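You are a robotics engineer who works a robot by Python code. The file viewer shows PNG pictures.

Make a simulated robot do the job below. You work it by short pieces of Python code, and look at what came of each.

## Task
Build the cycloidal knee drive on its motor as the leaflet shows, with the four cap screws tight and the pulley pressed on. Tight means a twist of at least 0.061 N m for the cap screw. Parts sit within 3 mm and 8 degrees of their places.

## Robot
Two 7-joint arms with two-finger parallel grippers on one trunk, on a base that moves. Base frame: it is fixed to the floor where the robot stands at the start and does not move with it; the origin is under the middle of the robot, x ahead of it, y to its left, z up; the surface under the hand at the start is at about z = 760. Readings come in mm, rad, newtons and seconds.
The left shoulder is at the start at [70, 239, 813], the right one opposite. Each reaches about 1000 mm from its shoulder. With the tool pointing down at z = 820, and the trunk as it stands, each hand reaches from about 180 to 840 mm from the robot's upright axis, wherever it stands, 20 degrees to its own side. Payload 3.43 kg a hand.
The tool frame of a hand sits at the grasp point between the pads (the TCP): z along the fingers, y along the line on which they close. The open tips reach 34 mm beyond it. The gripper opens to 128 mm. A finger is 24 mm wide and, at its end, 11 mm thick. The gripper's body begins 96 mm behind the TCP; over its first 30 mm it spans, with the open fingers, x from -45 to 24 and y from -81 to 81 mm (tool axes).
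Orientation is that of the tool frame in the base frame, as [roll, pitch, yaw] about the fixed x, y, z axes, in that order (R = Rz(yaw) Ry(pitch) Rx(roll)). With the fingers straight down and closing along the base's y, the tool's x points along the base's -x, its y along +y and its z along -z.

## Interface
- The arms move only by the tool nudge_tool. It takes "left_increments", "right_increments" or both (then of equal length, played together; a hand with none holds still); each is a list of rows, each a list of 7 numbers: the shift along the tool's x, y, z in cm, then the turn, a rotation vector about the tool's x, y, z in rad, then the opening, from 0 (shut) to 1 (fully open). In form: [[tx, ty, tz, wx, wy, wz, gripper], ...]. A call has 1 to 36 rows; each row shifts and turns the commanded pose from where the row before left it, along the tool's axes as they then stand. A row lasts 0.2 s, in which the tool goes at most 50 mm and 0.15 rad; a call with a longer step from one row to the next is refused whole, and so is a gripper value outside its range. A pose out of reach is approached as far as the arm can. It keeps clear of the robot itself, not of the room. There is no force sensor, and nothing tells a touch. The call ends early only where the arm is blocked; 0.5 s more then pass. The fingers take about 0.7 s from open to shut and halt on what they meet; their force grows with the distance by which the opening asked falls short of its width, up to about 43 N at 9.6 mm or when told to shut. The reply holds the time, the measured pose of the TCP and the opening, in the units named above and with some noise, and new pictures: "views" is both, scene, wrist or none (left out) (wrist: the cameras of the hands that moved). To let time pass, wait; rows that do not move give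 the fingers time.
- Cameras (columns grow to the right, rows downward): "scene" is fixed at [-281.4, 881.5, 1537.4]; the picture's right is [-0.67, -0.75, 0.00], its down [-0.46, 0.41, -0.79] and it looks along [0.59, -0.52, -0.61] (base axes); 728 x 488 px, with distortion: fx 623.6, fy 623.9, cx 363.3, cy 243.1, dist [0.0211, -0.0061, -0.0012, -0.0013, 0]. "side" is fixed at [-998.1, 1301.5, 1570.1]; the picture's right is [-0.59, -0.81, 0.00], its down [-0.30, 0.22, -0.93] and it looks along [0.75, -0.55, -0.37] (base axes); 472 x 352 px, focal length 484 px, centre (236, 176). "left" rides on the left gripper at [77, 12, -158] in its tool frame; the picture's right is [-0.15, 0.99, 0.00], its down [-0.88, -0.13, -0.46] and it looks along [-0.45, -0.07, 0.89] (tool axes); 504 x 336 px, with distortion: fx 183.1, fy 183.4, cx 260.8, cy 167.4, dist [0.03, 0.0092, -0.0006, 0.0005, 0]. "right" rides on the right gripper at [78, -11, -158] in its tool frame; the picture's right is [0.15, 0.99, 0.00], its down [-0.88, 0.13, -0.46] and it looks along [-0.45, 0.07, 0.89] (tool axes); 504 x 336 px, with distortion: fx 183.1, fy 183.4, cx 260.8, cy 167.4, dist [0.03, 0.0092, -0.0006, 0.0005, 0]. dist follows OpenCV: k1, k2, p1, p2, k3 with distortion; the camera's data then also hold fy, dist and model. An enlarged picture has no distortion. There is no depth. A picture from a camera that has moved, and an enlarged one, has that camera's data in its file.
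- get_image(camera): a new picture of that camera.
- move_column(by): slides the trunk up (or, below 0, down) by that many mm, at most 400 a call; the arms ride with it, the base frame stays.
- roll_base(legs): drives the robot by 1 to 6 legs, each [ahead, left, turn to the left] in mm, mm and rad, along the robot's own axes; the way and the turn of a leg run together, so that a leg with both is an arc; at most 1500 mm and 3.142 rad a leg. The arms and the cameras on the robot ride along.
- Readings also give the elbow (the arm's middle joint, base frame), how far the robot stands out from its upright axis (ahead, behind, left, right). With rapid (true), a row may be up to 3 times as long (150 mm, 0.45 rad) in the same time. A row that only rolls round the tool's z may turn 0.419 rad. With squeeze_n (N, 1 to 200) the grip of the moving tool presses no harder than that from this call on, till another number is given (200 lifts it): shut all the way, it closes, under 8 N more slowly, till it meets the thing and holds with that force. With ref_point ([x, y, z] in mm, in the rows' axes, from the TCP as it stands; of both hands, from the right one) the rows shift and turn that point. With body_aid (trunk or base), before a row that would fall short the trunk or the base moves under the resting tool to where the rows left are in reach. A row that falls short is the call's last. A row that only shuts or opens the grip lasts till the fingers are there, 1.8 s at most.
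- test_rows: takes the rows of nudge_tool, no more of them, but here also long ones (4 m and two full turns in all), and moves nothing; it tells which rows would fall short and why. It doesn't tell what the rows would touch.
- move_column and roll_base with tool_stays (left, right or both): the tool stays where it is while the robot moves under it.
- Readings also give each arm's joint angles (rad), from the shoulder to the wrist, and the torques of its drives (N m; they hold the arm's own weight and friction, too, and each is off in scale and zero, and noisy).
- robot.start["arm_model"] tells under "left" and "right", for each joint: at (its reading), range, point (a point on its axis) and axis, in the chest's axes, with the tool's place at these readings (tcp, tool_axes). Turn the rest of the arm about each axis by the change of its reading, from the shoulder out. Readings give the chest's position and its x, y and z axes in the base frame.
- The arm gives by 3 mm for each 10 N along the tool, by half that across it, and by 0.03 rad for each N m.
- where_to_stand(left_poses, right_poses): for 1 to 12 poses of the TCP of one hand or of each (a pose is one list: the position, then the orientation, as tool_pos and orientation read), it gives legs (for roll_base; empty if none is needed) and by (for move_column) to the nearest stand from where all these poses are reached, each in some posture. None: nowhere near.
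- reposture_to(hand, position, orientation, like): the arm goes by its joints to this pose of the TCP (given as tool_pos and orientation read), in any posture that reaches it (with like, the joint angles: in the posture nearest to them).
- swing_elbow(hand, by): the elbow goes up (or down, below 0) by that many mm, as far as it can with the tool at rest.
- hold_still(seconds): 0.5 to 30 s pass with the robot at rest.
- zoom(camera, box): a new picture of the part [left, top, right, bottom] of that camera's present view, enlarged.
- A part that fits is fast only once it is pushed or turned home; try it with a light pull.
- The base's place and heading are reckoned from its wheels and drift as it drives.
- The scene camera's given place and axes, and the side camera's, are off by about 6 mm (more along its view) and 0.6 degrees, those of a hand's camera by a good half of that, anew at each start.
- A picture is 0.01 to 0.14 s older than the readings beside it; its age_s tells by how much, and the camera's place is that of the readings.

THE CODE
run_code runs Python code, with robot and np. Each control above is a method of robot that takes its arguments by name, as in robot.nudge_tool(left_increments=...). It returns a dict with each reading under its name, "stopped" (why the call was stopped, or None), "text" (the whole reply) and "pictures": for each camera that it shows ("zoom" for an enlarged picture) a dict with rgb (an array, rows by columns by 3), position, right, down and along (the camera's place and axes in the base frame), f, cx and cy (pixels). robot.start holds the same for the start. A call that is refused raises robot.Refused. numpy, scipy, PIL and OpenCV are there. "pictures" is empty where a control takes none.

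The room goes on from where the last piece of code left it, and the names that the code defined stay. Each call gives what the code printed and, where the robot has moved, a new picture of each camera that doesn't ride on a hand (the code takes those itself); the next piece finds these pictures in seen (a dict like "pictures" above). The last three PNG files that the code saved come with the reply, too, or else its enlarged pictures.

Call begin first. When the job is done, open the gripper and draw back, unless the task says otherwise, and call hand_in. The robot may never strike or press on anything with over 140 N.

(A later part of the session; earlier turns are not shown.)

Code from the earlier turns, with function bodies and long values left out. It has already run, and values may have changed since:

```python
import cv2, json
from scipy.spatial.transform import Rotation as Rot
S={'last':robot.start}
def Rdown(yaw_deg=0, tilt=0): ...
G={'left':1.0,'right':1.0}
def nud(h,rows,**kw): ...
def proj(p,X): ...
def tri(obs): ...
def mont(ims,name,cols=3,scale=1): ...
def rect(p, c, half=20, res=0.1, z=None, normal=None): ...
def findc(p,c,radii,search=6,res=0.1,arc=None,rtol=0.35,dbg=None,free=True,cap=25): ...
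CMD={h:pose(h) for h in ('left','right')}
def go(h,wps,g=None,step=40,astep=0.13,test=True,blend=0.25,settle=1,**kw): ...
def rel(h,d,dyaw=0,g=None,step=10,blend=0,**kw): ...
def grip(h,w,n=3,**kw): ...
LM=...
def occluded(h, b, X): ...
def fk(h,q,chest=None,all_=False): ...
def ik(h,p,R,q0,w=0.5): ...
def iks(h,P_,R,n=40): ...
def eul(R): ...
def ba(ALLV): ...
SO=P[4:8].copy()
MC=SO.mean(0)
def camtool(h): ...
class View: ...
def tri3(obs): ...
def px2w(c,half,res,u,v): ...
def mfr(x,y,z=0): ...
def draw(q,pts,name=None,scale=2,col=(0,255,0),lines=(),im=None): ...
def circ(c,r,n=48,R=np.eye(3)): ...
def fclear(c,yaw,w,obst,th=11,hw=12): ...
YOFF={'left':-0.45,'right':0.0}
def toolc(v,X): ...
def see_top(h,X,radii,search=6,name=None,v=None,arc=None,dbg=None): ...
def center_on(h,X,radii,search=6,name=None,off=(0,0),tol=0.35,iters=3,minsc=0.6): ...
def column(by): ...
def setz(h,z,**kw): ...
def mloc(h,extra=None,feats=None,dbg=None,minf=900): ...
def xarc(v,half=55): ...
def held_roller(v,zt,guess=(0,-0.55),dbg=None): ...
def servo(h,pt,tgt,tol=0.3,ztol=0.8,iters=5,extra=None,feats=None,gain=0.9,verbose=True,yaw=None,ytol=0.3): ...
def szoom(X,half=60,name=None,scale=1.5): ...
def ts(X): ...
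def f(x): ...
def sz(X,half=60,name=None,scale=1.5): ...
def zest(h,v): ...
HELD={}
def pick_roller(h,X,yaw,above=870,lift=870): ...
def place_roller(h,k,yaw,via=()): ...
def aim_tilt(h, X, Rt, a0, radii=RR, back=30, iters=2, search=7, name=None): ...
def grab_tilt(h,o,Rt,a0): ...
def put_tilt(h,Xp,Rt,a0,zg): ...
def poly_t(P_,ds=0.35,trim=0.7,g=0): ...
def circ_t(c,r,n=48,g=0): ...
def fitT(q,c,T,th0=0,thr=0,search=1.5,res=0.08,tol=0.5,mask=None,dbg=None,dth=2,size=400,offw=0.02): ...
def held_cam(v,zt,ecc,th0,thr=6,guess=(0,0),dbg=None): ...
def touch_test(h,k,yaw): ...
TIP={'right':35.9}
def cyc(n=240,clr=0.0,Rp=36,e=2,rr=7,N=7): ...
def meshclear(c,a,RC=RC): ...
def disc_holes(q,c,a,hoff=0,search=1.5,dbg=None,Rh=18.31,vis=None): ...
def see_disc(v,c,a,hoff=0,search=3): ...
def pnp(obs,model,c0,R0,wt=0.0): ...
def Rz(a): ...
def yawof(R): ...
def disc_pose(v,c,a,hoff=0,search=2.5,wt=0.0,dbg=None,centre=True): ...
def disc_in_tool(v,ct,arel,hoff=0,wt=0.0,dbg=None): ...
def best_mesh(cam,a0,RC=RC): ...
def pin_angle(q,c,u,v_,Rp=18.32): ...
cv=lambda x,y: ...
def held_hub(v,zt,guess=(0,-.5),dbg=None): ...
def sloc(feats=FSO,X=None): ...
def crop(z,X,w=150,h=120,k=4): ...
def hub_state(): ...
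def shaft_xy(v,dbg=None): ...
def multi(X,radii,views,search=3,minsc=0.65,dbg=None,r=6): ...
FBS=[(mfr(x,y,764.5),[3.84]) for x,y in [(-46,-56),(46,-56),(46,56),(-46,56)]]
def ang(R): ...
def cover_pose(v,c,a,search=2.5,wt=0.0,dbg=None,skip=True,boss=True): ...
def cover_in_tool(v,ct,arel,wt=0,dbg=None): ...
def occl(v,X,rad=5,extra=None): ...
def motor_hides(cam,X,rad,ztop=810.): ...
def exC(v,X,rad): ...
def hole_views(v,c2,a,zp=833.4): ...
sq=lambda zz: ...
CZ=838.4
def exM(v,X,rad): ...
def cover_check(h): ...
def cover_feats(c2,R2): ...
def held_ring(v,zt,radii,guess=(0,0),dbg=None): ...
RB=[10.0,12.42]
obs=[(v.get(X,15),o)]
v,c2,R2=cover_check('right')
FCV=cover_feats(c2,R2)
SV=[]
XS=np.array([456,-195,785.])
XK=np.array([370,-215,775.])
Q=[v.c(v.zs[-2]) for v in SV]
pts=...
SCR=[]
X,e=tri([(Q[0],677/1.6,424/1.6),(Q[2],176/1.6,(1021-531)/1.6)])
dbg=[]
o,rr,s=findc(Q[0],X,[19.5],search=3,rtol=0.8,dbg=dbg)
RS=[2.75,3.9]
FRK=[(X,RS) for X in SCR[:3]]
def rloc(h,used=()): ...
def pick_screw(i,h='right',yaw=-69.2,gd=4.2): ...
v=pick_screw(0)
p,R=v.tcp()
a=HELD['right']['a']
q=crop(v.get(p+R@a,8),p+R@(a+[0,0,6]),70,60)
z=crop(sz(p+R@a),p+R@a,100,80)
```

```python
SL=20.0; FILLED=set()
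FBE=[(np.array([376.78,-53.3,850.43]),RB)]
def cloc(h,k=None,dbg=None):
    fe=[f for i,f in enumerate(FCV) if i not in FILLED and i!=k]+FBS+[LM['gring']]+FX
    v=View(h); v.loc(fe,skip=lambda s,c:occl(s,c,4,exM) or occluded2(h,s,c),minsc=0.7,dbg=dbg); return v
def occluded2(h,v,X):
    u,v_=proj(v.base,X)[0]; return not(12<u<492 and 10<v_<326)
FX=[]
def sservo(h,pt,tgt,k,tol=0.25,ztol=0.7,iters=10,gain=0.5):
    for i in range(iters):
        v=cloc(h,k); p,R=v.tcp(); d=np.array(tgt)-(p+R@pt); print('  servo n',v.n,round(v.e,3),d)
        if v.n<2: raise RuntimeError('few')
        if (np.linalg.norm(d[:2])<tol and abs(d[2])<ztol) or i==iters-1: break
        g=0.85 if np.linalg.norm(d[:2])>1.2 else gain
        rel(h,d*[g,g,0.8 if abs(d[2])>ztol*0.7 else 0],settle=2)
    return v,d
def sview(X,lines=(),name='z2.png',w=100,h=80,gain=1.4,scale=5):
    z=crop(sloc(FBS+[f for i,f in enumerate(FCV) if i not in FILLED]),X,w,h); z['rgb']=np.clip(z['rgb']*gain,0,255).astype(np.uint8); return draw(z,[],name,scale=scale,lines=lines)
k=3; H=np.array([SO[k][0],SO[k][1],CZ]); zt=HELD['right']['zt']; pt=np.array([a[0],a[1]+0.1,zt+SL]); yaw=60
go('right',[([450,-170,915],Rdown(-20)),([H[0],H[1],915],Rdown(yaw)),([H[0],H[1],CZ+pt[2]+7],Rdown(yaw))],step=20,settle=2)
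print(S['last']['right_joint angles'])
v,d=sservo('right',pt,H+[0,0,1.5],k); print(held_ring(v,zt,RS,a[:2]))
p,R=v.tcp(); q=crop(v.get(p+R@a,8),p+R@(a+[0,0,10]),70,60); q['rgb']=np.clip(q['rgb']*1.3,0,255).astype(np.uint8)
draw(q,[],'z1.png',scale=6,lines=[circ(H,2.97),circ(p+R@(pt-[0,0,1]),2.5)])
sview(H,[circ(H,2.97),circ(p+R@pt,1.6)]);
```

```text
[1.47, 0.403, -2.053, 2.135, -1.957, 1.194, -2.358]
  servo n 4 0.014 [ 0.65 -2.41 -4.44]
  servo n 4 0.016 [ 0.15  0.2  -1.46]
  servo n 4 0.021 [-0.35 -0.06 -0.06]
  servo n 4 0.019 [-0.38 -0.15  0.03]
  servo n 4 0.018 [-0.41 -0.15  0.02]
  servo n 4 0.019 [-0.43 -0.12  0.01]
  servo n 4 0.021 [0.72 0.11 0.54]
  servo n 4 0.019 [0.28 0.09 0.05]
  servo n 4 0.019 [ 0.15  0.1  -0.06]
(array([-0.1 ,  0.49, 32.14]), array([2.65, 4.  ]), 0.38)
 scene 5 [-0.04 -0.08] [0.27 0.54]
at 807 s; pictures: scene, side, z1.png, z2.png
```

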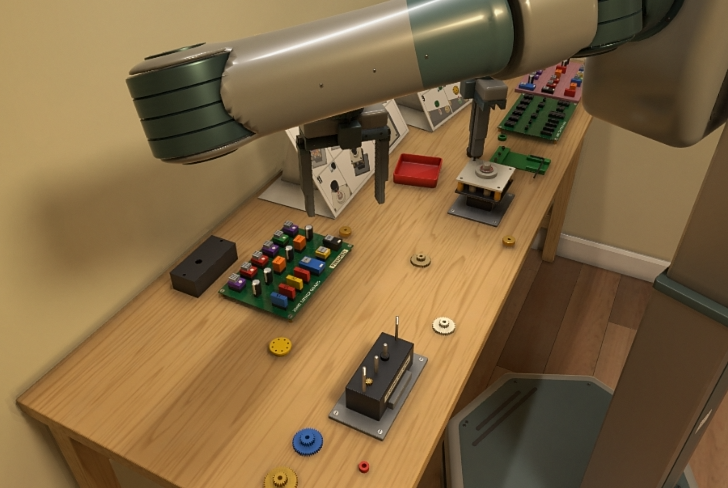

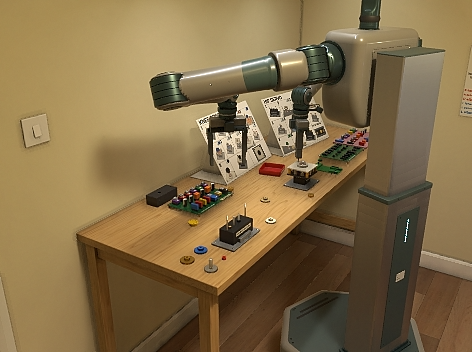

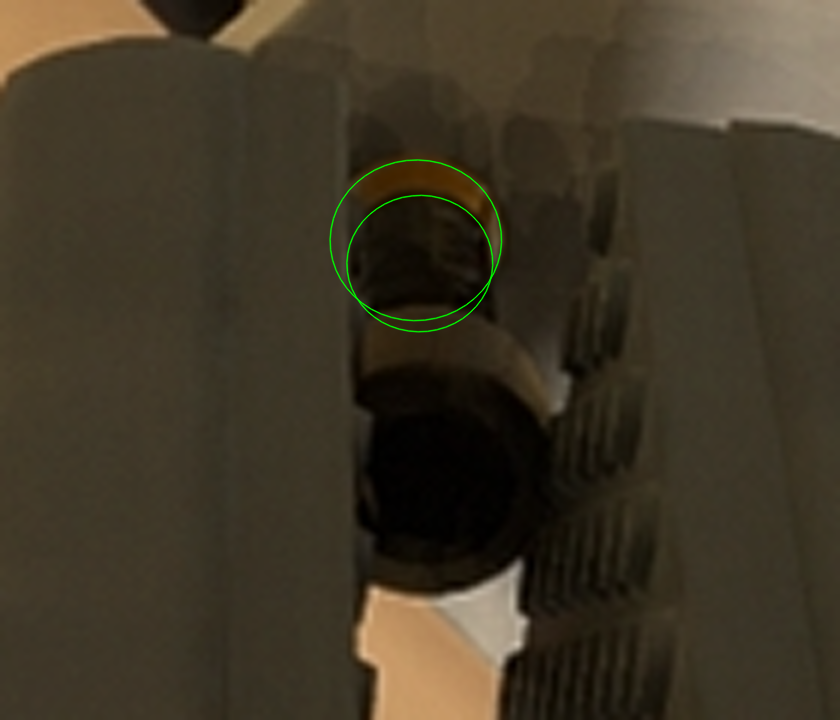

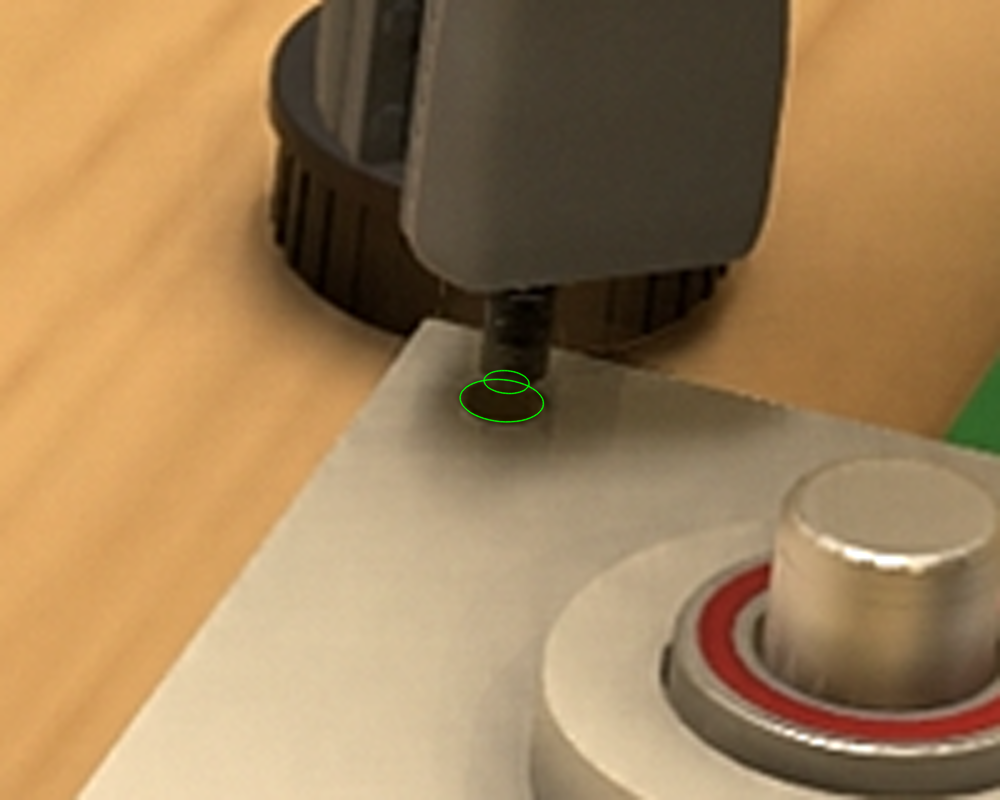

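```python
pt[0]+=0.3
v,d=sservo('right',pt,H+[0,0,1.2],k,tol=0.3,iters=6)
c0=CMD['right'][0][2]-(v.tcp()[0]+v.tcp()[1]@pt)[2]+CZ
def descend(h,pt,H,k,c0,steps,lim=1.3):
    for st in steps:
        rel(h,[0,0,-st],step=1.0,settle=2)
        v=cloc(h,k); p,R=v.tcp(); e=p+R@pt-H; lag=e[2]-(CMD[h][0][2]-c0)
        print('cmd',round(CMD[h][0][2]-c0,2),'tip',e,'lag',round(lag,2),held_ring(v,HELD[h]['zt'],RS,HELD[h]['a'][:2]))
        if lag>lim: break
        if np.linalg.norm(e[:2])>0.3: rel(h,[-e[0]*0.4,-e[1]*0.4,0],settle=0)
    return v,e
v,e=descend('right',pt,H,k,c0,[3.5,2.5,2,1.5,1.5,1.5,1.5,1.5])
sview(H,[circ(H,2.97)]);
```

```text
servo n 4 0.019 [ 0.3   0.36 -0.36]
  servo n 4 0.022 [ 0.32  0.38 -0.36]
  servo n 4 0.021 [ 0.33  0.36 -0.33]
  servo n 4 0.022 [ 0.34  0.36 -0.36]
  servo n 4 0.021 [ 0.33  0.36 -0.33]
  servo n 4 0.021 [ 0.34  0.36 -0.35]
cmd -1.95 tip [ 0.38  0.32 -1.44] lag 0.51 (array([-0.11,  0.49, 32.14]), array([2.65, 4.  ]), 0.39)
cmd -4.45 tip [ 0.09  0.12 -4.09] lag 0.36 (array([-0.19,  0.57, 32.14]), array([2.67, 3.93]), 0.39)
cmd -6.45 tip [ 0.56  0.19 -6.06] lag 0.39 (array([-0.1 ,  0.5 , 32.14]), array([2.63, 4.  ]), 0.37)
cmd -7.95 tip [ 0.16 -0.41 -7.87] lag 0.08 (array([-0.1 ,  0.5 , 32.14]), array([2.66, 4.01]), 0.35)
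cmd -9.45 tip [-0.33 -0.14 -8.69] lag 0.76 (array([-0.11,  0.52, 32.14]), array([2.61, 4.01]), 0.38)
cmd -10.95 tip [  0.2    0.21 -10.7 ] lag 0.26 (array([-0.14,  0.56, 32.14]), array([2.67, 3.96]), 0.31)
cmd -12.45 tip [ -0.     0.06 -12.62] lag -0.17 (array([-0.18,  0.57, 32.14]), array([2.65, 4.07]), 0.32)
cmd -13.95 tip [  0.01   0.07 -12.62] lag 1.33 (array([-0.19,  0.58, 32.14]), array([2.66, 4.07]), 0.32)
 scene 5 [-0.03 -0.07] [0.28 0.52]
at 820 s; pictures: scene, side, z2.png
```

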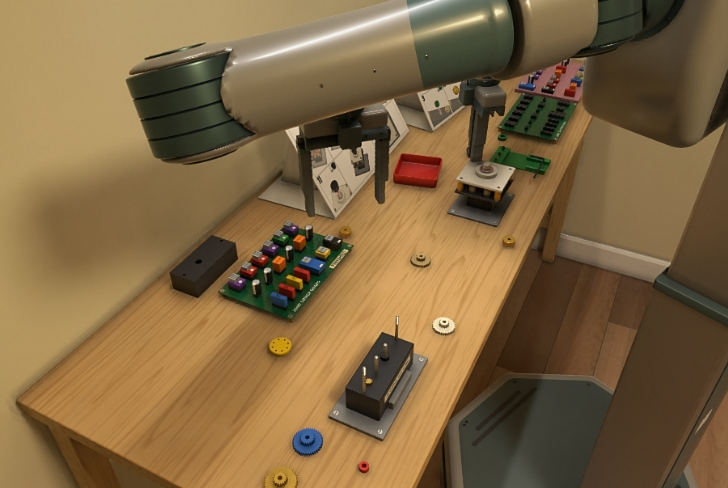

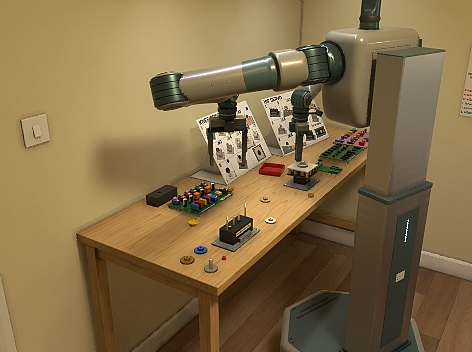

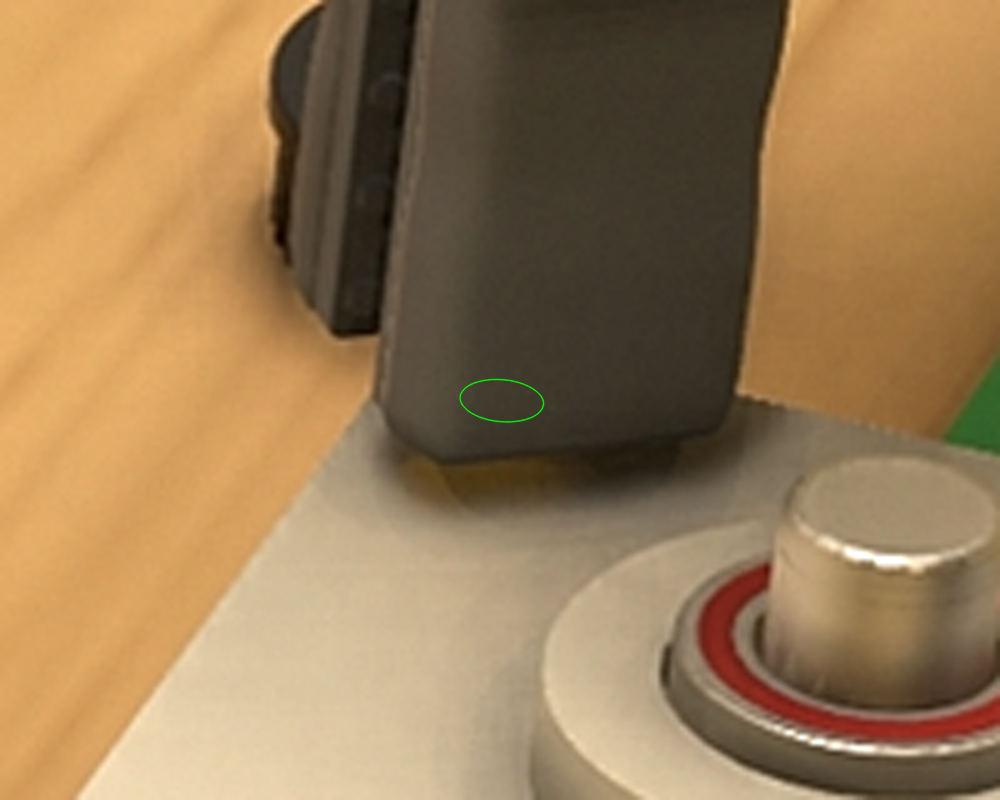

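```python
def turn(h,dyaw,axis_pt,dz=0,dxy=(0,0),astep=0.2,settle=1):
    p,R=CMD[h]; A=p+R@np.array([axis_pt[0],axis_pt[1],0]); n=max(1,int(np.ceil(abs(np.deg2rad(dyaw))/min(astep,0.145)))); wps=[]
    for i in range(1,n+1):
        Ri=Rz(dyaw*i/n)@R; wps.append((A+np.array([dxy[0],dxy[1],dz])*i/n-Ri@np.array([axis_pt[0],axis_pt[1],0]),Ri))
    return go(h,wps,astep=0.15,test=False,blend=0,settle=settle)
def headcrop(v,X,half=6,g=1.6,res=0.04):
    q=v.get(X,half); im=rect(q,X,half,res).astype(float); im=np.clip(255*(im/255)**0.6,0,255).astype(np.uint8); return im
ims=[]; e=np.zeros(3)
for i in range(5):
    turn('right',-60,pt,dz=-0.13,dxy=-e[:2]*0.4)
    v=cloc('right',k); p,R=v.tcp(); e=p+R@pt-H
    print(round(yawof(R),1),'tip',e,'lag',round(e[2]-(CMD['right'][0][2]-c0),2),v.n,held_ring(v,zt,RS,a[:2]),S['last']['right_joint angles'][6],S['last']['right_joint torques'][6],S['last']['right_grip_width'])
    ims.append(headcrop(v,p+R@a))
mont(ims,'m.png',5)
```

```text
-0.1 tip [  0.08  -0.14 -12.47] lag 1.61 4 (array([-0.31,  0.59, 32.14]), array([2.6 , 3.96]), 0.35) -1.395 -0.03 7.0
-60.0 tip [  0.19  -0.07 -12.95] lag 1.27 3 (array([-0.18,  0.35, 32.14]), array([2.78, 3.64]), 0.65) -0.417 -0.04 7.0
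-120.1 tip [  0.22  -0.24 -12.98] lag 1.36 5 (array([ 0.83,  1.17, 32.15]), array([2.88, 3.75]), 0.39) 0.552 -0.02 7.0
179.8 tip [  0.11  -0.22 -13.19] lag 1.28 4 (array([ 0.84,  1.19, 32.14]), array([2.88, 3.75]), 0.35) 1.501 -0.09 7.0
120.0 tip [ -0.11  -0.1  -13.29] lag 1.31 3 (array([-0.2 ,  0.34, 32.14]), array([2.76, 3.75]), 0.7) 2.496 -0.01 7.0
at 831 s; pictures: scene, side, m.png
```

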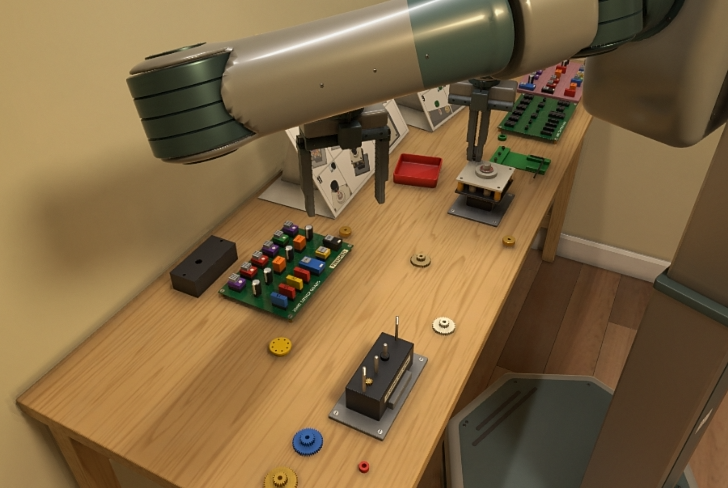

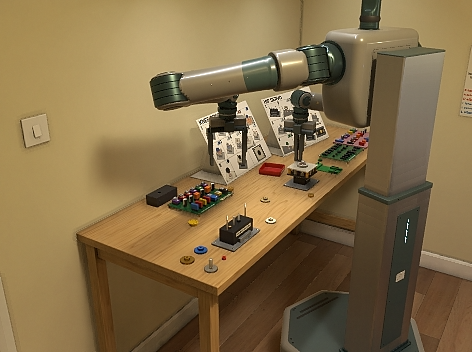

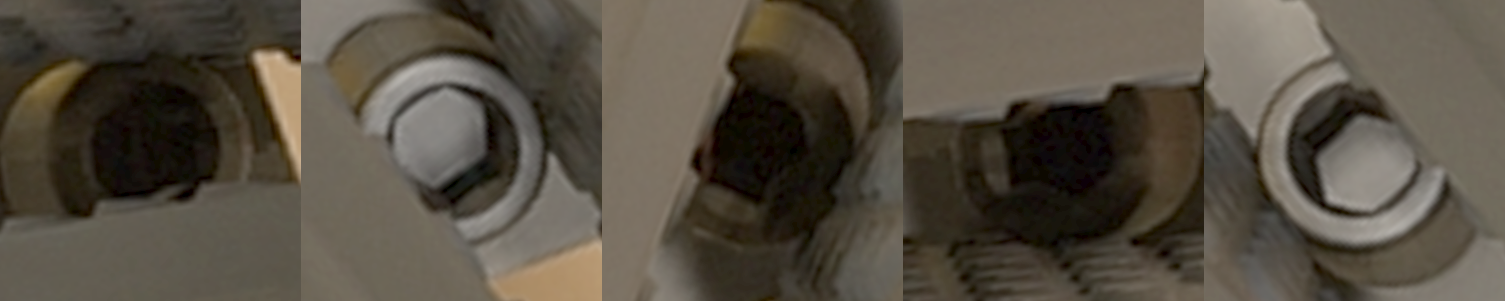

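```python
def unwind(h,dyaw):
    n=int(np.ceil(abs(np.deg2rad(dyaw))/0.3)); rows=[[0,0,0,0,0,float(-np.deg2rad(dyaw)/n),G[h]]]*n+[[0,0,0,0,0,0,G[h]]]
    r=nud(h,rows); p,R=CMD[h]; CMD[h]=(p,R@Rot.from_euler('z',-dyaw,degrees=True).as_matrix())
    if r['stopped'] or 'short' in r['text']: print(r['text']); raise RuntimeError('unwind')
def regrip(h,k,ztop,dyaw,sq=20,gd=4.0):
    H=np.array([SO[k][0],SO[k][1],ztop]); ptn=np.array([0,YOFF[h],TIP[h]-gd])
    grip(h,16,n=3); rel(h,[0,0,2.5],settle=0)
    if dyaw: unwind(h,dyaw)
    v,d=sservo(h,ptn,H,k,tol=0.4,ztol=0.45,iters=7,gain=0.6)
    gw=grip(h,0,n=5,squeeze_n=sq)
    v=cloc(h,k); p,R=v.tcp(); a=R.T@(H-p); print(' regrip w',gw,a)
    return v,a
ztop=CZ+e[2]+SL; print(ztop-CZ)
v,a=regrip('right',k,ztop,300)
c0=CMD['right'][0][2]-ztop
def stroke(h,k,a,steps,c0,push=0.6,ims=None):
    H=np.array([SO[k][0],SO[k][1],0]); e=np.zeros(3); rel(h,[0,0,-push],settle=0)
    for dy in steps:
        turn(h,dy,a,dz=dy/360*0.8,dxy=-e[:2]*0.4)
        v=cloc(h,k); p,R=v.tcp(); e=p+R@a-H
        print(round(yawof(R),1),'yaw lag',round((yawof(R)-yawof(CMD[h][1])+180)%360-180,2),'head',e[:2],round(e[2]-CZ,2),'lag',round(e[2]-(CMD[h][0][2]-c0),2),v.n,S['last'][h+'_joint angles'][6],S['last'][h+'_joint torques'][6],S['last'][h+'_grip_width'])
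        if ims is not None: ims.append(headcrop(v,p+R@a))
    return v,e[2]
ims=[]; v,ztop=stroke('right',k,a,[-120,-180],c0,ims=ims); mont(ims,'m.png',5)
```

```text
6.708136274841195
  servo n 4 0.016 [-0.35 -0.59 -2.33]
  servo n 4 0.013 [-0.69 -0.9  -0.83]
  servo n 4 0.022 [-0.5  -0.44 -0.04]
  servo n 4 0.019 [ 0.7  -0.13  0.03]
  servo n 4 0.019 [0.45 0.27 0.32]
  servo n 4 0.021 [ 0.01  0.11 -0.04]
 regrip w 6.9 [ 0.02  0.39 32.16]
-60.2 yaw lag -0.23 head [ 0.05 -0.02] 6.41 lag 0.57 3 -0.367 -0.04 7.0
120.2 yaw lag 0.23 head [-0.05 -0.06] 6.19 lag 0.75 3 2.522 -0.05 7.0
at 851 s; pictures: scene, side, m.png
```

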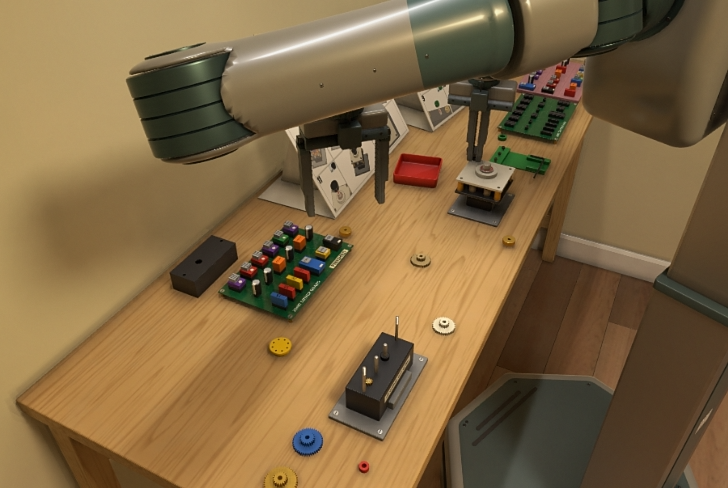

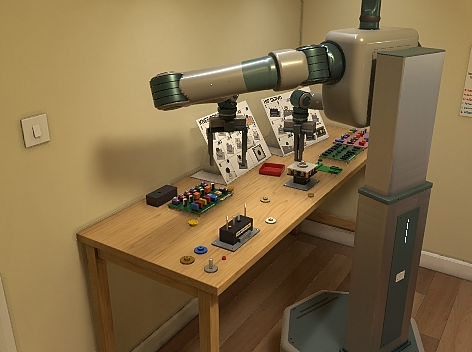

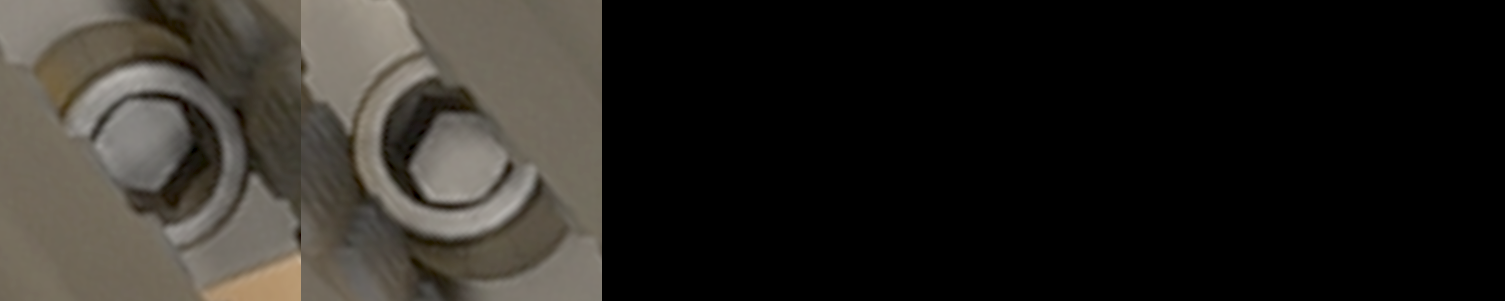

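```python
HEX=poly_t([(2.55*np.cos(t),2.55*np.sin(t)) for t in np.deg2rad(np.arange(0,360,60))],ds=0.15,trim=0.35)
def hexang(v,Xtop,dbg=None,depth=3.0):
    X=np.array(Xtop)-[0,0,depth]; q=dict(v.get(X,6)); q['rgb']=(255*(q['rgb']/255.)**0.6).astype(np.uint8)
    c,th,off,s=fitT(q,X,HEX,0,30,search=0.8,res=0.04,tol=0.3,dbg=dbg,size=250,dth=2,offw=0.3)
    return round(th%60,1),(c-X)[:2],off,round(s,2)
dbg=[]; Hk=lambda k,z:np.array([SO[k][0],SO[k][1],z])
print(hexang(v,Hk(k,ztop),dbg))
v,a=regrip('right',k,ztop,300); c0=CMD['right'][0][2]-ztop
ims=[]
for st in (-120,-180):
    v,ztop=stroke('right',k,a,[st],c0,push=0.6 if st==-120 else 0,ims=ims); print(hexang(v,Hk(k,ztop),dbg))
mont(dbg,'m.png',5)
```

```text
(np.float64(0.6), array([-0.82,  0.98]), array([-0.08]), 0.78)
  servo n 4 0.019 [-0.31 -0.29 -2.69]
  servo n 4 0.018 [ 0.08  0.3  -1.05]
  servo n 4 0.016 [-0.24  0.33 -0.25]
  servo n 4 0.018 [-0.26  0.24 -0.17]
 regrip w 6.8 [ 0.16  0.38 32.32]
-59.9 yaw lag 0.1 head [ 0.08 -0.05] 5.8 lag 0.48 3 -0.353 -0.05 6.8
(np.float64(5.8), array([0.56, 0.3 ]), array([-0.08]), 0.53)
120.2 yaw lag 0.2 head [-0.19  0.08] 5.4 lag 0.48 3 2.52 -0.05 6.8
(np.float64(2.8), array([-0.46,  0.32]), array([-0.1]), 0.59)
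at 869 s; pictures: scene, side, m.png
```

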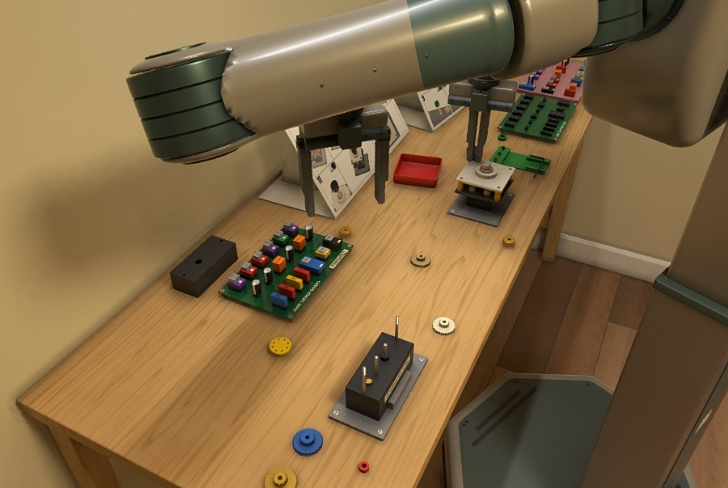

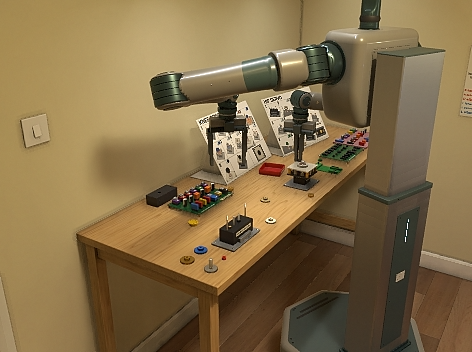

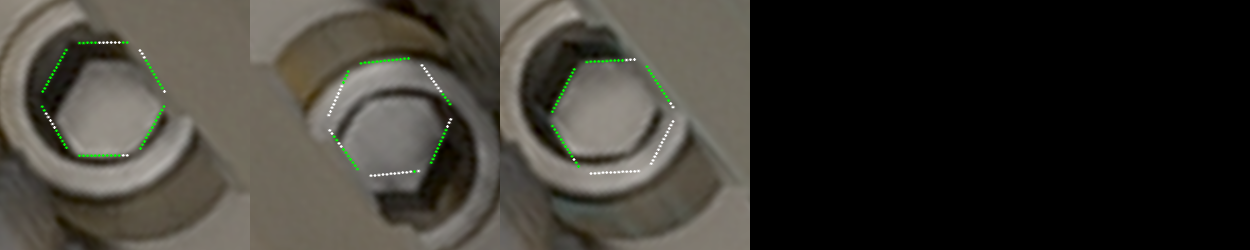

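```python
HEX=poly_t([(2.37*np.cos(t),2.37*np.sin(t)) for t in np.deg2rad(np.arange(0,360,60))],ds=0.15,trim=0.35)
def hexang(v,Xtop,dbg=None,depth=3.0):
    X=np.array(Xtop)-[0,0,depth]; q=dict(v.get(X,6)); q['rgb']=(255*(q['rgb']/255.)**0.6).astype(np.uint8)
    u=X[:2]-q['position'][:2]; u/=np.linalg.norm(u); best=None
    for th0 in (0,15,30,45):
        N=HEX[:,2:4]@Rz(th0)[:2,:2].T; T=HEX[N@u>-0.2]; d_=[]
        c,th,off,s=fitT(q,X,T,th0,8,search=0.6,res=0.04,tol=0.25,dbg=d_,size=250,dth=2,offw=1.0)
        if best is None or s>best[0]: best=(s,th,c,d_[0])
    if dbg is not None: dbg.append(best[3])
    return round(best[1]%60,1),(best[2]-X)[:2],round(best[0],2)
dbg=[]; print(hexang(v,Hk(k,ztop),dbg))
v,a=regrip('right',k,ztop,300,gd=3.8); c0=CMD['right'][0][2]-ztop
for j,st in enumerate((-105,-30,-135,-30)):
    v,ztop=stroke('right',k,a,[st],c0,push=0.5 if j==0 else 0); print(hexang(v,Hk(k,ztop),dbg))
mont(dbg,'m.png',5)
```

```text
(np.float64(2.3), array([-0.46,  0.31]), 0.94)
  servo n 4 0.02 [ 0.45 -1.04 -1.84]
  servo n 4 0.015 [ 0.72 -0.31 -1.09]
  servo n 4 0.015 [ 0.44 -0.34 -0.31]
  servo n 4 0.016 [ 0.28 -0.42  0.17]
  servo n 4 0.022 [-0.87  0.03  0.2 ]
  servo n 4 0.017 [-0.05 -0.19  0.47]
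  servo n 4 0.015 [-0.54  0.26  0.14]
 regrip w 7.0 [-0.69  0.34 32.23]
-44.8 yaw lag 0.25 head [ 0.08 -0.18] 5.12 lag 0.45 3 -0.611 -0.03 7.0
(np.float64(43.0), array([0.54, 0.22]), 0.64)
-74.8 yaw lag 0.22 head [ 0.05 -0.17] 5.01 lag 0.41 3 -0.126 -0.03 7.0
(np.float64(45.0), array([ 0.18, -0.48]), 0.86)
150.2 yaw lag 0.22 head [-0.06 -0.09] 4.78 lag 0.48 4 2.04 -0.1 7.0
(np.float64(47.8), array([-1.09,  0.25]), 0.67)
120.5 yaw lag 0.49 head [-0.06 -0.04] 4.75 lag 0.51 3 2.498 0.0 7.0
(np.float64(5.1), array([-0.44,  0.33]), 0.94)
at 893 s; pictures: scene, side, m.png
```

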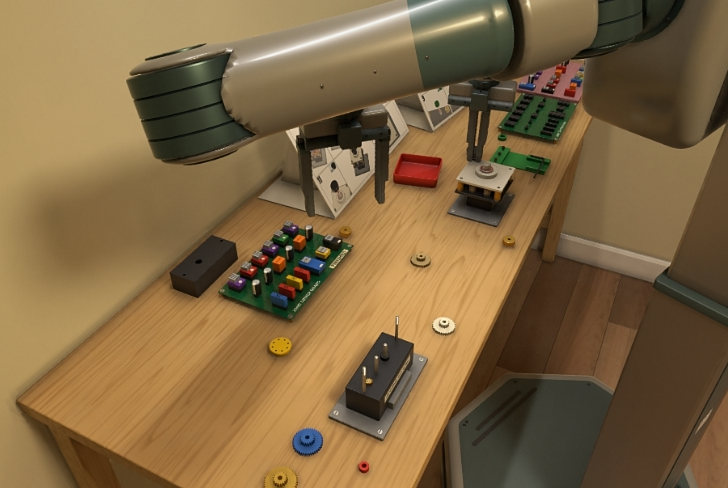

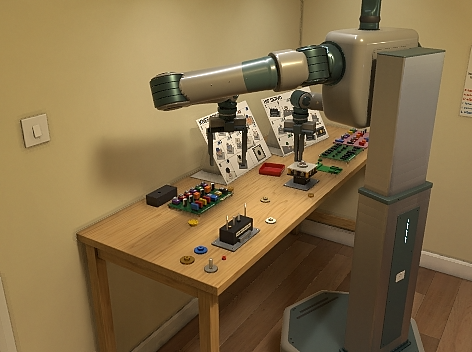

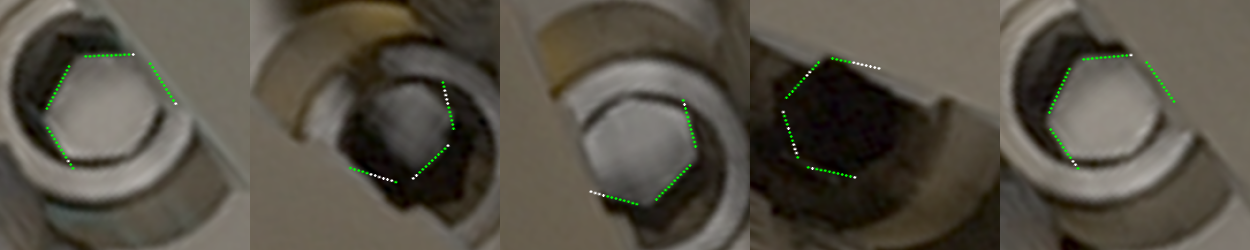

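```python
dbg=[]
for j in range(3):
    v,ztop=stroke('right',k,a,[-8],c0,push=0); print('   hex',hexang(v,Hk(k,ztop),dbg))
mont(dbg,'m.png',5)
sview(Hk(k,ztop),[],w=70,h=50,scale=7);
```

```text
112.2 yaw lag 0.21 head [-0.13  0.01] 4.73 lag 0.51 3 2.625 0.01 7.0
   hex (np.float64(55.4), array([-0.44,  0.4 ]), 0.9)
104.4 yaw lag 0.42 head [-0.06  0.02] 4.81 lag 0.61 4 2.745 -0.01 7.0
   hex (np.float64(43.2), array([-0.27,  0.27]), 0.89)
96.5 yaw lag 0.49 head [-0.02 -0.  ] 4.74 lag 0.56 4 2.869 -0.02 7.0
   hex (np.float64(40.3), array([-0.21,  0.42]), 0.92)
 scene 5 [-0.03 -0.08] [0.26 0.55]
at 896 s; pictures: scene, side, m.png, z2.png
```

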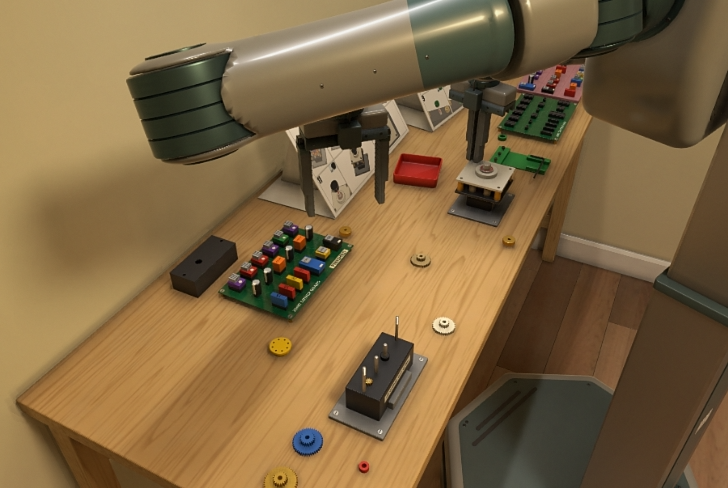

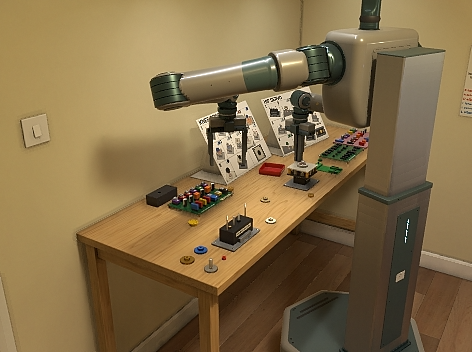

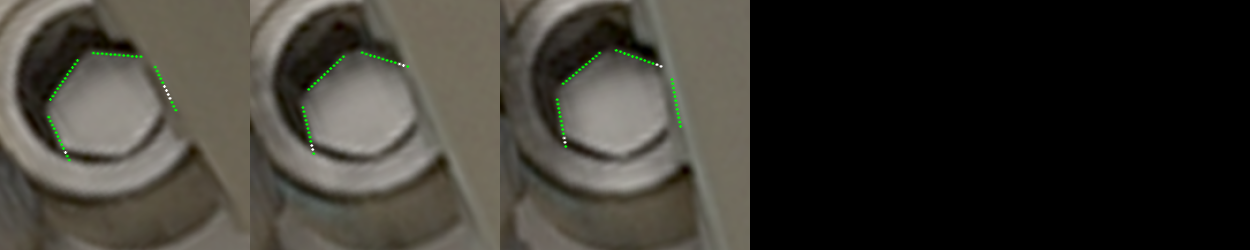

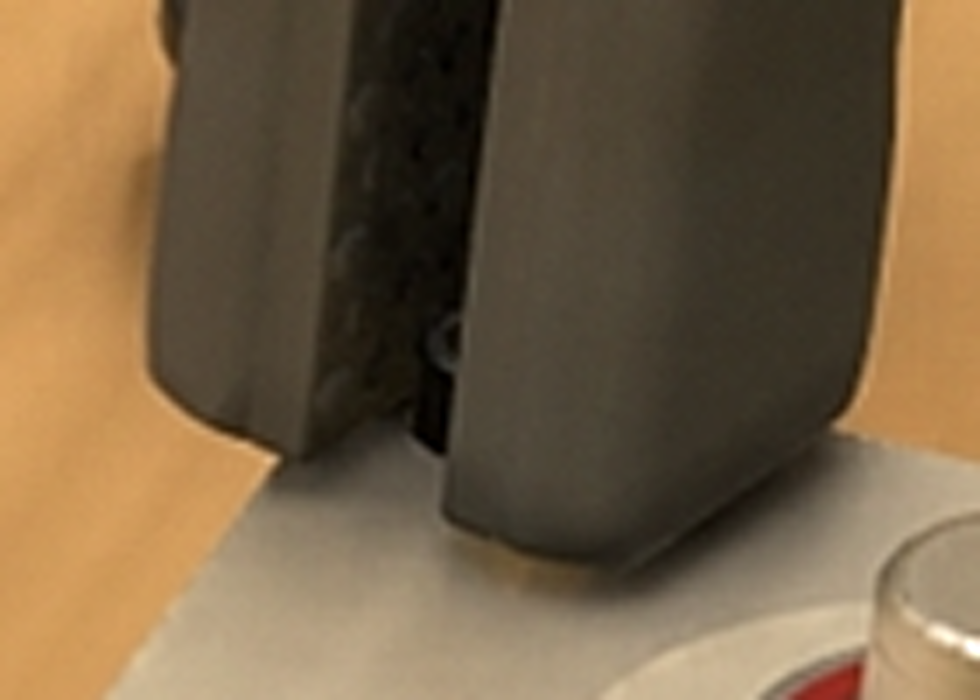

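```python
import inspect
print(k,a,c0,ztop,CZ,FILLED,FX)
print(CMD['right'][0], yawof(CMD['right'][1]))
print(S['last'].keys())
```

```text
3 [-0.69  0.34 32.23] 30.979229139994686 843.1439635026768 838.4 set() []
[428.67 -77.21 873.56] 95.99131618673141
dict_keys(['stopped', 'text', 't', 'left_tool_pos', 'left_orientation', 'left_grip_width', 'left_joint angles', 'left_joint torques', 'left_elbow', 'right_tool_pos', 'right_orientation', 'right_grip_width', 'right_joint angles', 'right_joint torques', 'right_elbow', "right joints allow a turn about the tool's z of", 'trunk travel left (down, up)', 'robot x, y, heading', 'stands out', 'chest position', 'chest axes', 'pictures'])
at 896 s; pictures: none, as the robot has not moved
```

```python
v,a=regrip('right',k,ztop,215); c0=CMD['right'][0][2]-ztop
dbg=[]
print(yawof(v.tcp()[1]),hexang(v,Hk(k,ztop),dbg))
for i in range(5):
    v,ztop=stroke('right',k,a,[-14],c0,push=0)
    print('   hex',hexang(v,Hk(k,ztop),dbg))
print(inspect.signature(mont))
mont(dbg,'m.png')
```

```text
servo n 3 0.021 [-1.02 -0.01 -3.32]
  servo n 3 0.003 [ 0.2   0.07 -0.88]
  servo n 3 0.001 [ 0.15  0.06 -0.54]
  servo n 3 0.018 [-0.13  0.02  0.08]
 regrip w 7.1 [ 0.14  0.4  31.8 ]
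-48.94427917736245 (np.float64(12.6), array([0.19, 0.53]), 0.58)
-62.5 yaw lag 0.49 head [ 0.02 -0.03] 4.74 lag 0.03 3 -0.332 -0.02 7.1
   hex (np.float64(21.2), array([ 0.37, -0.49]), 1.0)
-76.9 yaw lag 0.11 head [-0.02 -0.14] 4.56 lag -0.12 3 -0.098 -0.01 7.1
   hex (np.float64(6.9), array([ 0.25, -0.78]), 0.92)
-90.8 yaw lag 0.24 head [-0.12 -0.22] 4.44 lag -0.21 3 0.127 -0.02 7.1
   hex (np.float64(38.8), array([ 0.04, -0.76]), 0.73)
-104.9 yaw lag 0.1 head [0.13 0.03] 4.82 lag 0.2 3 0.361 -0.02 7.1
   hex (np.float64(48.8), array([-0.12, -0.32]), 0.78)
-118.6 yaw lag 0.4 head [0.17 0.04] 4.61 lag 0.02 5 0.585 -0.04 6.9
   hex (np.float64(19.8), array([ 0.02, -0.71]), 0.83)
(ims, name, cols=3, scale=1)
at 912 s; pictures: scene, side, m.png
```

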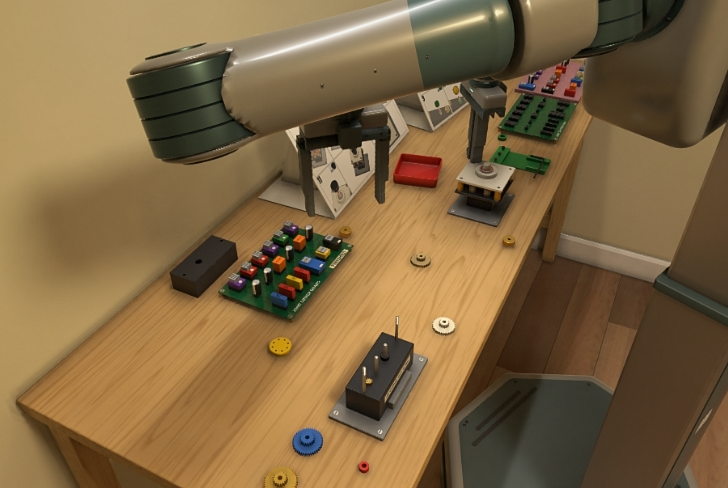

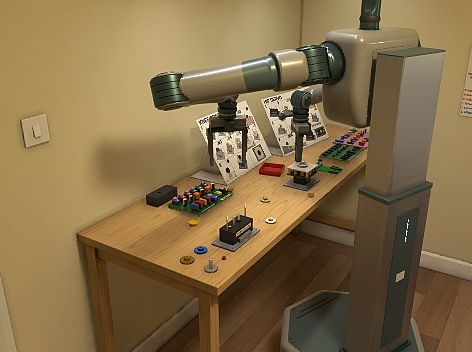

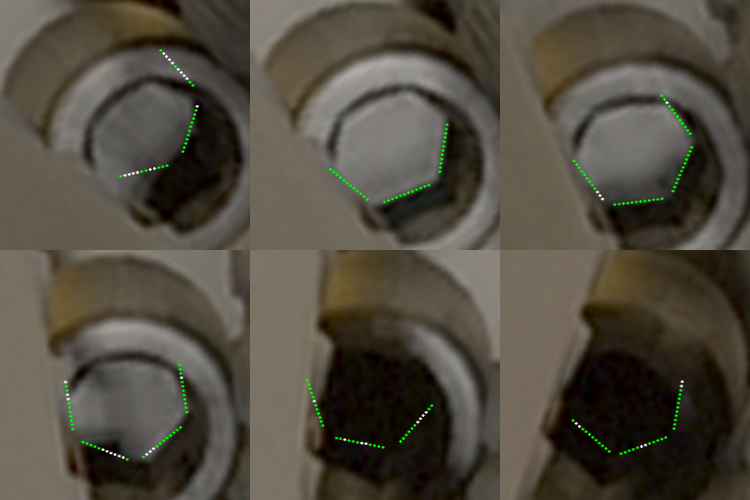

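```python
dbg=[]
v,ztop=stroke('right',k,a,[-30,-30,-30,-28],c0,push=0)
print('   hex',hexang(v,Hk(k,ztop),dbg))
for i in range(2):
    v,ztop=stroke('right',k,a,[-12],c0,push=0)
    print('   hex',hexang(v,Hk(k,ztop),dbg))
mont(dbg,'m.png')
```

```text
-148.7 yaw lag 0.36 head [ 0.26 -0.02] 4.55 lag 0.03 5 1.061 -0.04 6.9
-178.6 yaw lag 0.42 head [ 0.12 -0.1 ] 4.31 lag -0.15 4 1.546 -0.02 7.1
151.3 yaw lag 0.31 head [ 0.09 -0.15] 4.34 lag -0.05 4 2.019 -0.04 7.1
123.3 yaw lag 0.34 head [ 0.01 -0.18] 4.26 lag -0.07 3 2.454 -0.03 7.0
   hex (np.float64(14.0), array([-0.25,  0.21]), 1.0)
111.6 yaw lag 0.6 head [-0.09 -0.06] 4.24 lag -0.06 3 2.634 -0.01 7.0
   hex (np.float64(0.8), array([-0.21,  0.22]), 1.0)
99.1 yaw lag 0.13 head [-0.1  -0.02] 4.24 lag -0.03 4 2.819 -0.02 7.0
   hex (np.float64(51.2), array([-0.34,  0.4 ]), 0.92)
at 920 s; pictures: scene, side, m.png
```

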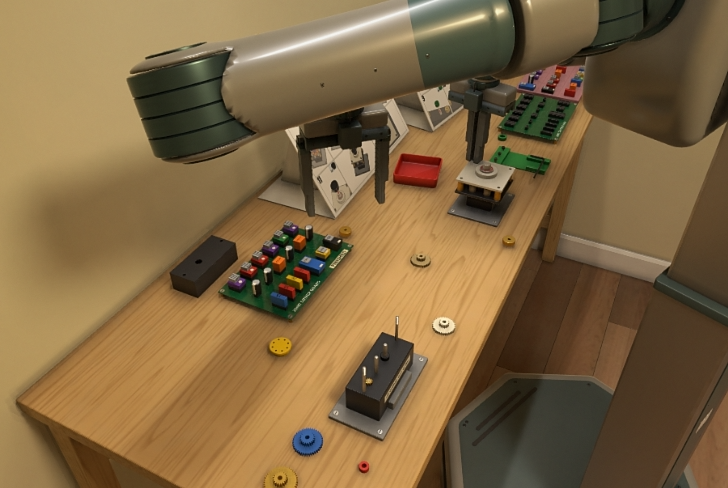

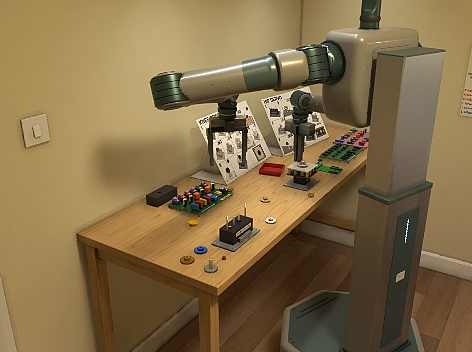

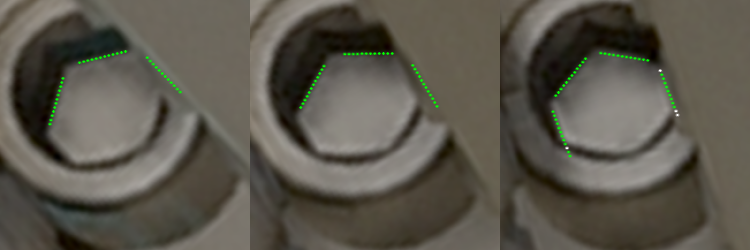

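```python
grip('right',16,n=3); rel('right',[0,0,12],settle=0); unwind('right',200); rel('right',[0,0,15],settle=2)
print(yawof(CMD['right'][1]))
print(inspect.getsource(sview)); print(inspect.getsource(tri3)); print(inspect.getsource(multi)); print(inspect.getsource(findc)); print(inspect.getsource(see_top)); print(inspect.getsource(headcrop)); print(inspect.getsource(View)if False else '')
print(RS)
```

```text
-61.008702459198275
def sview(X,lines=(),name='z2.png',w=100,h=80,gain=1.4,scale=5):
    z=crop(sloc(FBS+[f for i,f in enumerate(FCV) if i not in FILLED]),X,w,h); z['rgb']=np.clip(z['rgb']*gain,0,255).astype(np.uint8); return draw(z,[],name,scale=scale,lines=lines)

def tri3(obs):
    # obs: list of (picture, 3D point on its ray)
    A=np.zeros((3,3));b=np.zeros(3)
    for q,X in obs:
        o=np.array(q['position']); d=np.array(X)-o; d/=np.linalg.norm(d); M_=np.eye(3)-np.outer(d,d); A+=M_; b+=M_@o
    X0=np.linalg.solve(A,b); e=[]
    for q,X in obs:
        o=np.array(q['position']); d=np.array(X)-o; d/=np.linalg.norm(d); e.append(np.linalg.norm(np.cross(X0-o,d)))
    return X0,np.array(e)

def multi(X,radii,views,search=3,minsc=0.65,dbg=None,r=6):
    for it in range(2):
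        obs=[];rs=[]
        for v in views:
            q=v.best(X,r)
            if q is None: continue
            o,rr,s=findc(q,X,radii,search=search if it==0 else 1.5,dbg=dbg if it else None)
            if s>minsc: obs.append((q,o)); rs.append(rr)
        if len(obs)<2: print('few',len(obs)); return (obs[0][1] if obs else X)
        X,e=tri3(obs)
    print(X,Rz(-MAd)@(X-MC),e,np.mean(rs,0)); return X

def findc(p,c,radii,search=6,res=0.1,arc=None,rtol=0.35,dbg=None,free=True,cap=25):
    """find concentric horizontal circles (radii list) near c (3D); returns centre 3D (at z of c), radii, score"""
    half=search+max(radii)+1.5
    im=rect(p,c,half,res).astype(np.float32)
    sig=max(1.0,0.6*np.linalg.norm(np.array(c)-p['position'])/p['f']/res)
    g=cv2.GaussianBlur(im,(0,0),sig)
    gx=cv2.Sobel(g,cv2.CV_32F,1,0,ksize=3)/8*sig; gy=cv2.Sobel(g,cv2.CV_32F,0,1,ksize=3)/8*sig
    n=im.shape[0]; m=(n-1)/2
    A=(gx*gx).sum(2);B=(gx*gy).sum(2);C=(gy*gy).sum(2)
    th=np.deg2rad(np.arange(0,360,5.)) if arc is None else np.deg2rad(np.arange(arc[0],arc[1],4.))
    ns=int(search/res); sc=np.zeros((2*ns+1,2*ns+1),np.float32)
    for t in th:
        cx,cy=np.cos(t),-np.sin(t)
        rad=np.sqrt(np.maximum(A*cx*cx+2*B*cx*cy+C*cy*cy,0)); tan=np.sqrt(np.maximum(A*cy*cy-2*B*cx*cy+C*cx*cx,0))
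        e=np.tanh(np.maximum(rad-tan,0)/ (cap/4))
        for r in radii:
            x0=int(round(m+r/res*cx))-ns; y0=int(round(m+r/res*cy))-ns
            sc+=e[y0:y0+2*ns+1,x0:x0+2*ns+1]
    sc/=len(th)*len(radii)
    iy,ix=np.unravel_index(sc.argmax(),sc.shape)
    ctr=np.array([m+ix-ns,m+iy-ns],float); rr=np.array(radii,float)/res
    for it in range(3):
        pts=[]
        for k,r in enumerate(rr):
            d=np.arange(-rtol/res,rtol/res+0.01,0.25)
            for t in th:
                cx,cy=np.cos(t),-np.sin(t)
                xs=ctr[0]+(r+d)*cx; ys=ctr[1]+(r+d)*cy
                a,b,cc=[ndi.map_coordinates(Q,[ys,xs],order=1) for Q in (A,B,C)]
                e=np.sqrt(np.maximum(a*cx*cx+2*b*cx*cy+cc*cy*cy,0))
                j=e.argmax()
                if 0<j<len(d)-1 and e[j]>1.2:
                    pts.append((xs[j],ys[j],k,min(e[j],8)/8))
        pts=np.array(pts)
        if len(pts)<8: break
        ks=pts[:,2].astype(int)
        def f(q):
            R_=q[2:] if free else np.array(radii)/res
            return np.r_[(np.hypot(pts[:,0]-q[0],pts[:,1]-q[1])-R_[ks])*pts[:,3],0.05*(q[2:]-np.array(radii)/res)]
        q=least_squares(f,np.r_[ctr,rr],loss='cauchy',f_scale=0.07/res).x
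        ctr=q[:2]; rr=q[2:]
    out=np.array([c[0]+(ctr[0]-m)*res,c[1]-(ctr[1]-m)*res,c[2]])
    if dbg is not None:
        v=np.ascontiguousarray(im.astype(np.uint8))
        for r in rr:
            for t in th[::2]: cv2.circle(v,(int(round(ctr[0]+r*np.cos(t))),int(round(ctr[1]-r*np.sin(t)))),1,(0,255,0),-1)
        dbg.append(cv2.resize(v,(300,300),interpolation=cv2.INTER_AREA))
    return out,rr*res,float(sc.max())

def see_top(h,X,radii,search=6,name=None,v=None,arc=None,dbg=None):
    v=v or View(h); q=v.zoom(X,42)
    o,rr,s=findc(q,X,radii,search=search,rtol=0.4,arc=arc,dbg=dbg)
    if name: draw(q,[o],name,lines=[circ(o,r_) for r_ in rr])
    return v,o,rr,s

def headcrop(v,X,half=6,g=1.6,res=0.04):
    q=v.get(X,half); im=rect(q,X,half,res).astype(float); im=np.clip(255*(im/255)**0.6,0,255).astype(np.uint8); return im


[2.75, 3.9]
at 926 s; pictures: scene, side
```

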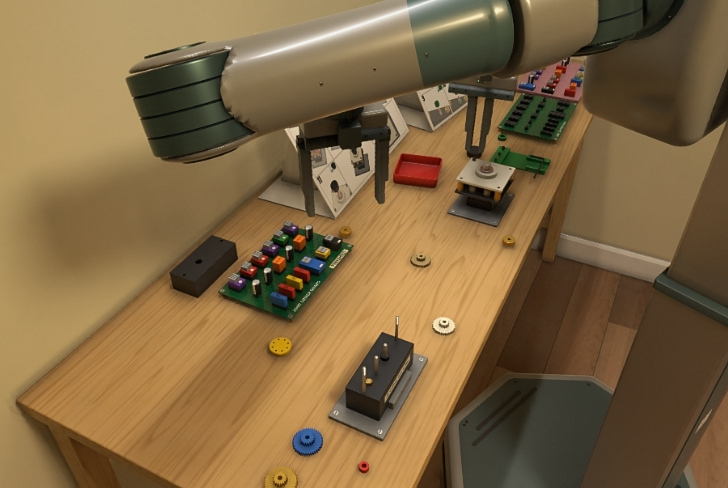

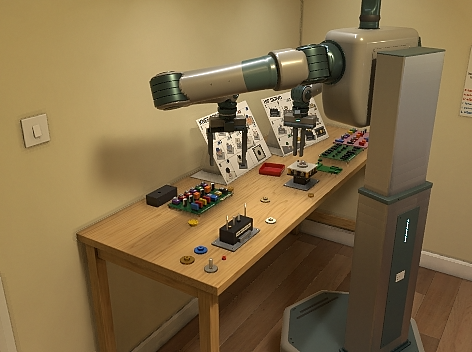

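```python
grip('right',50,n=3)
views=[];ims=[]
X=np.array([SO[3][0],SO[3][1],CZ+5])
for dy in [0,-90,-90]:
    if dy: unwind('right',dy); rel('right',[0,0,0],settle=2)
    v=cloc('right',3); q=v.zoom(X,9); views.append(v); print(v.n,v.e)
    im=np.clip(255*(q['rgb']/255.)**0.7,0,255).astype(np.uint8); ims.append(cv2.resize(im,(400,int(400*im.shape[0]/im.shape[1]))))
dbg=[]
Xh=multi(X,RS,views,dbg=dbg,minsc=0.4); print(Xh[2]-CZ)
mont(ims,'m.png'); mont(dbg,'m2.png')
sview(X,name='z2.png',w=40,h=30,scale=12)
```

```text
3 0.027093914544014518
6 0.0293398683749706
4 0.02015306566346467
[428.06 -76.18 843.81] [ 39.98 -40.09  10.42] [0.05 0.06 0.04] [2.75 3.79]
5.411763385142535
 scene 5 [-0.01 -0.07] [0.27 0.54]
at 932 s; pictures: scene, side, m.png, m2.png, z2.png
```

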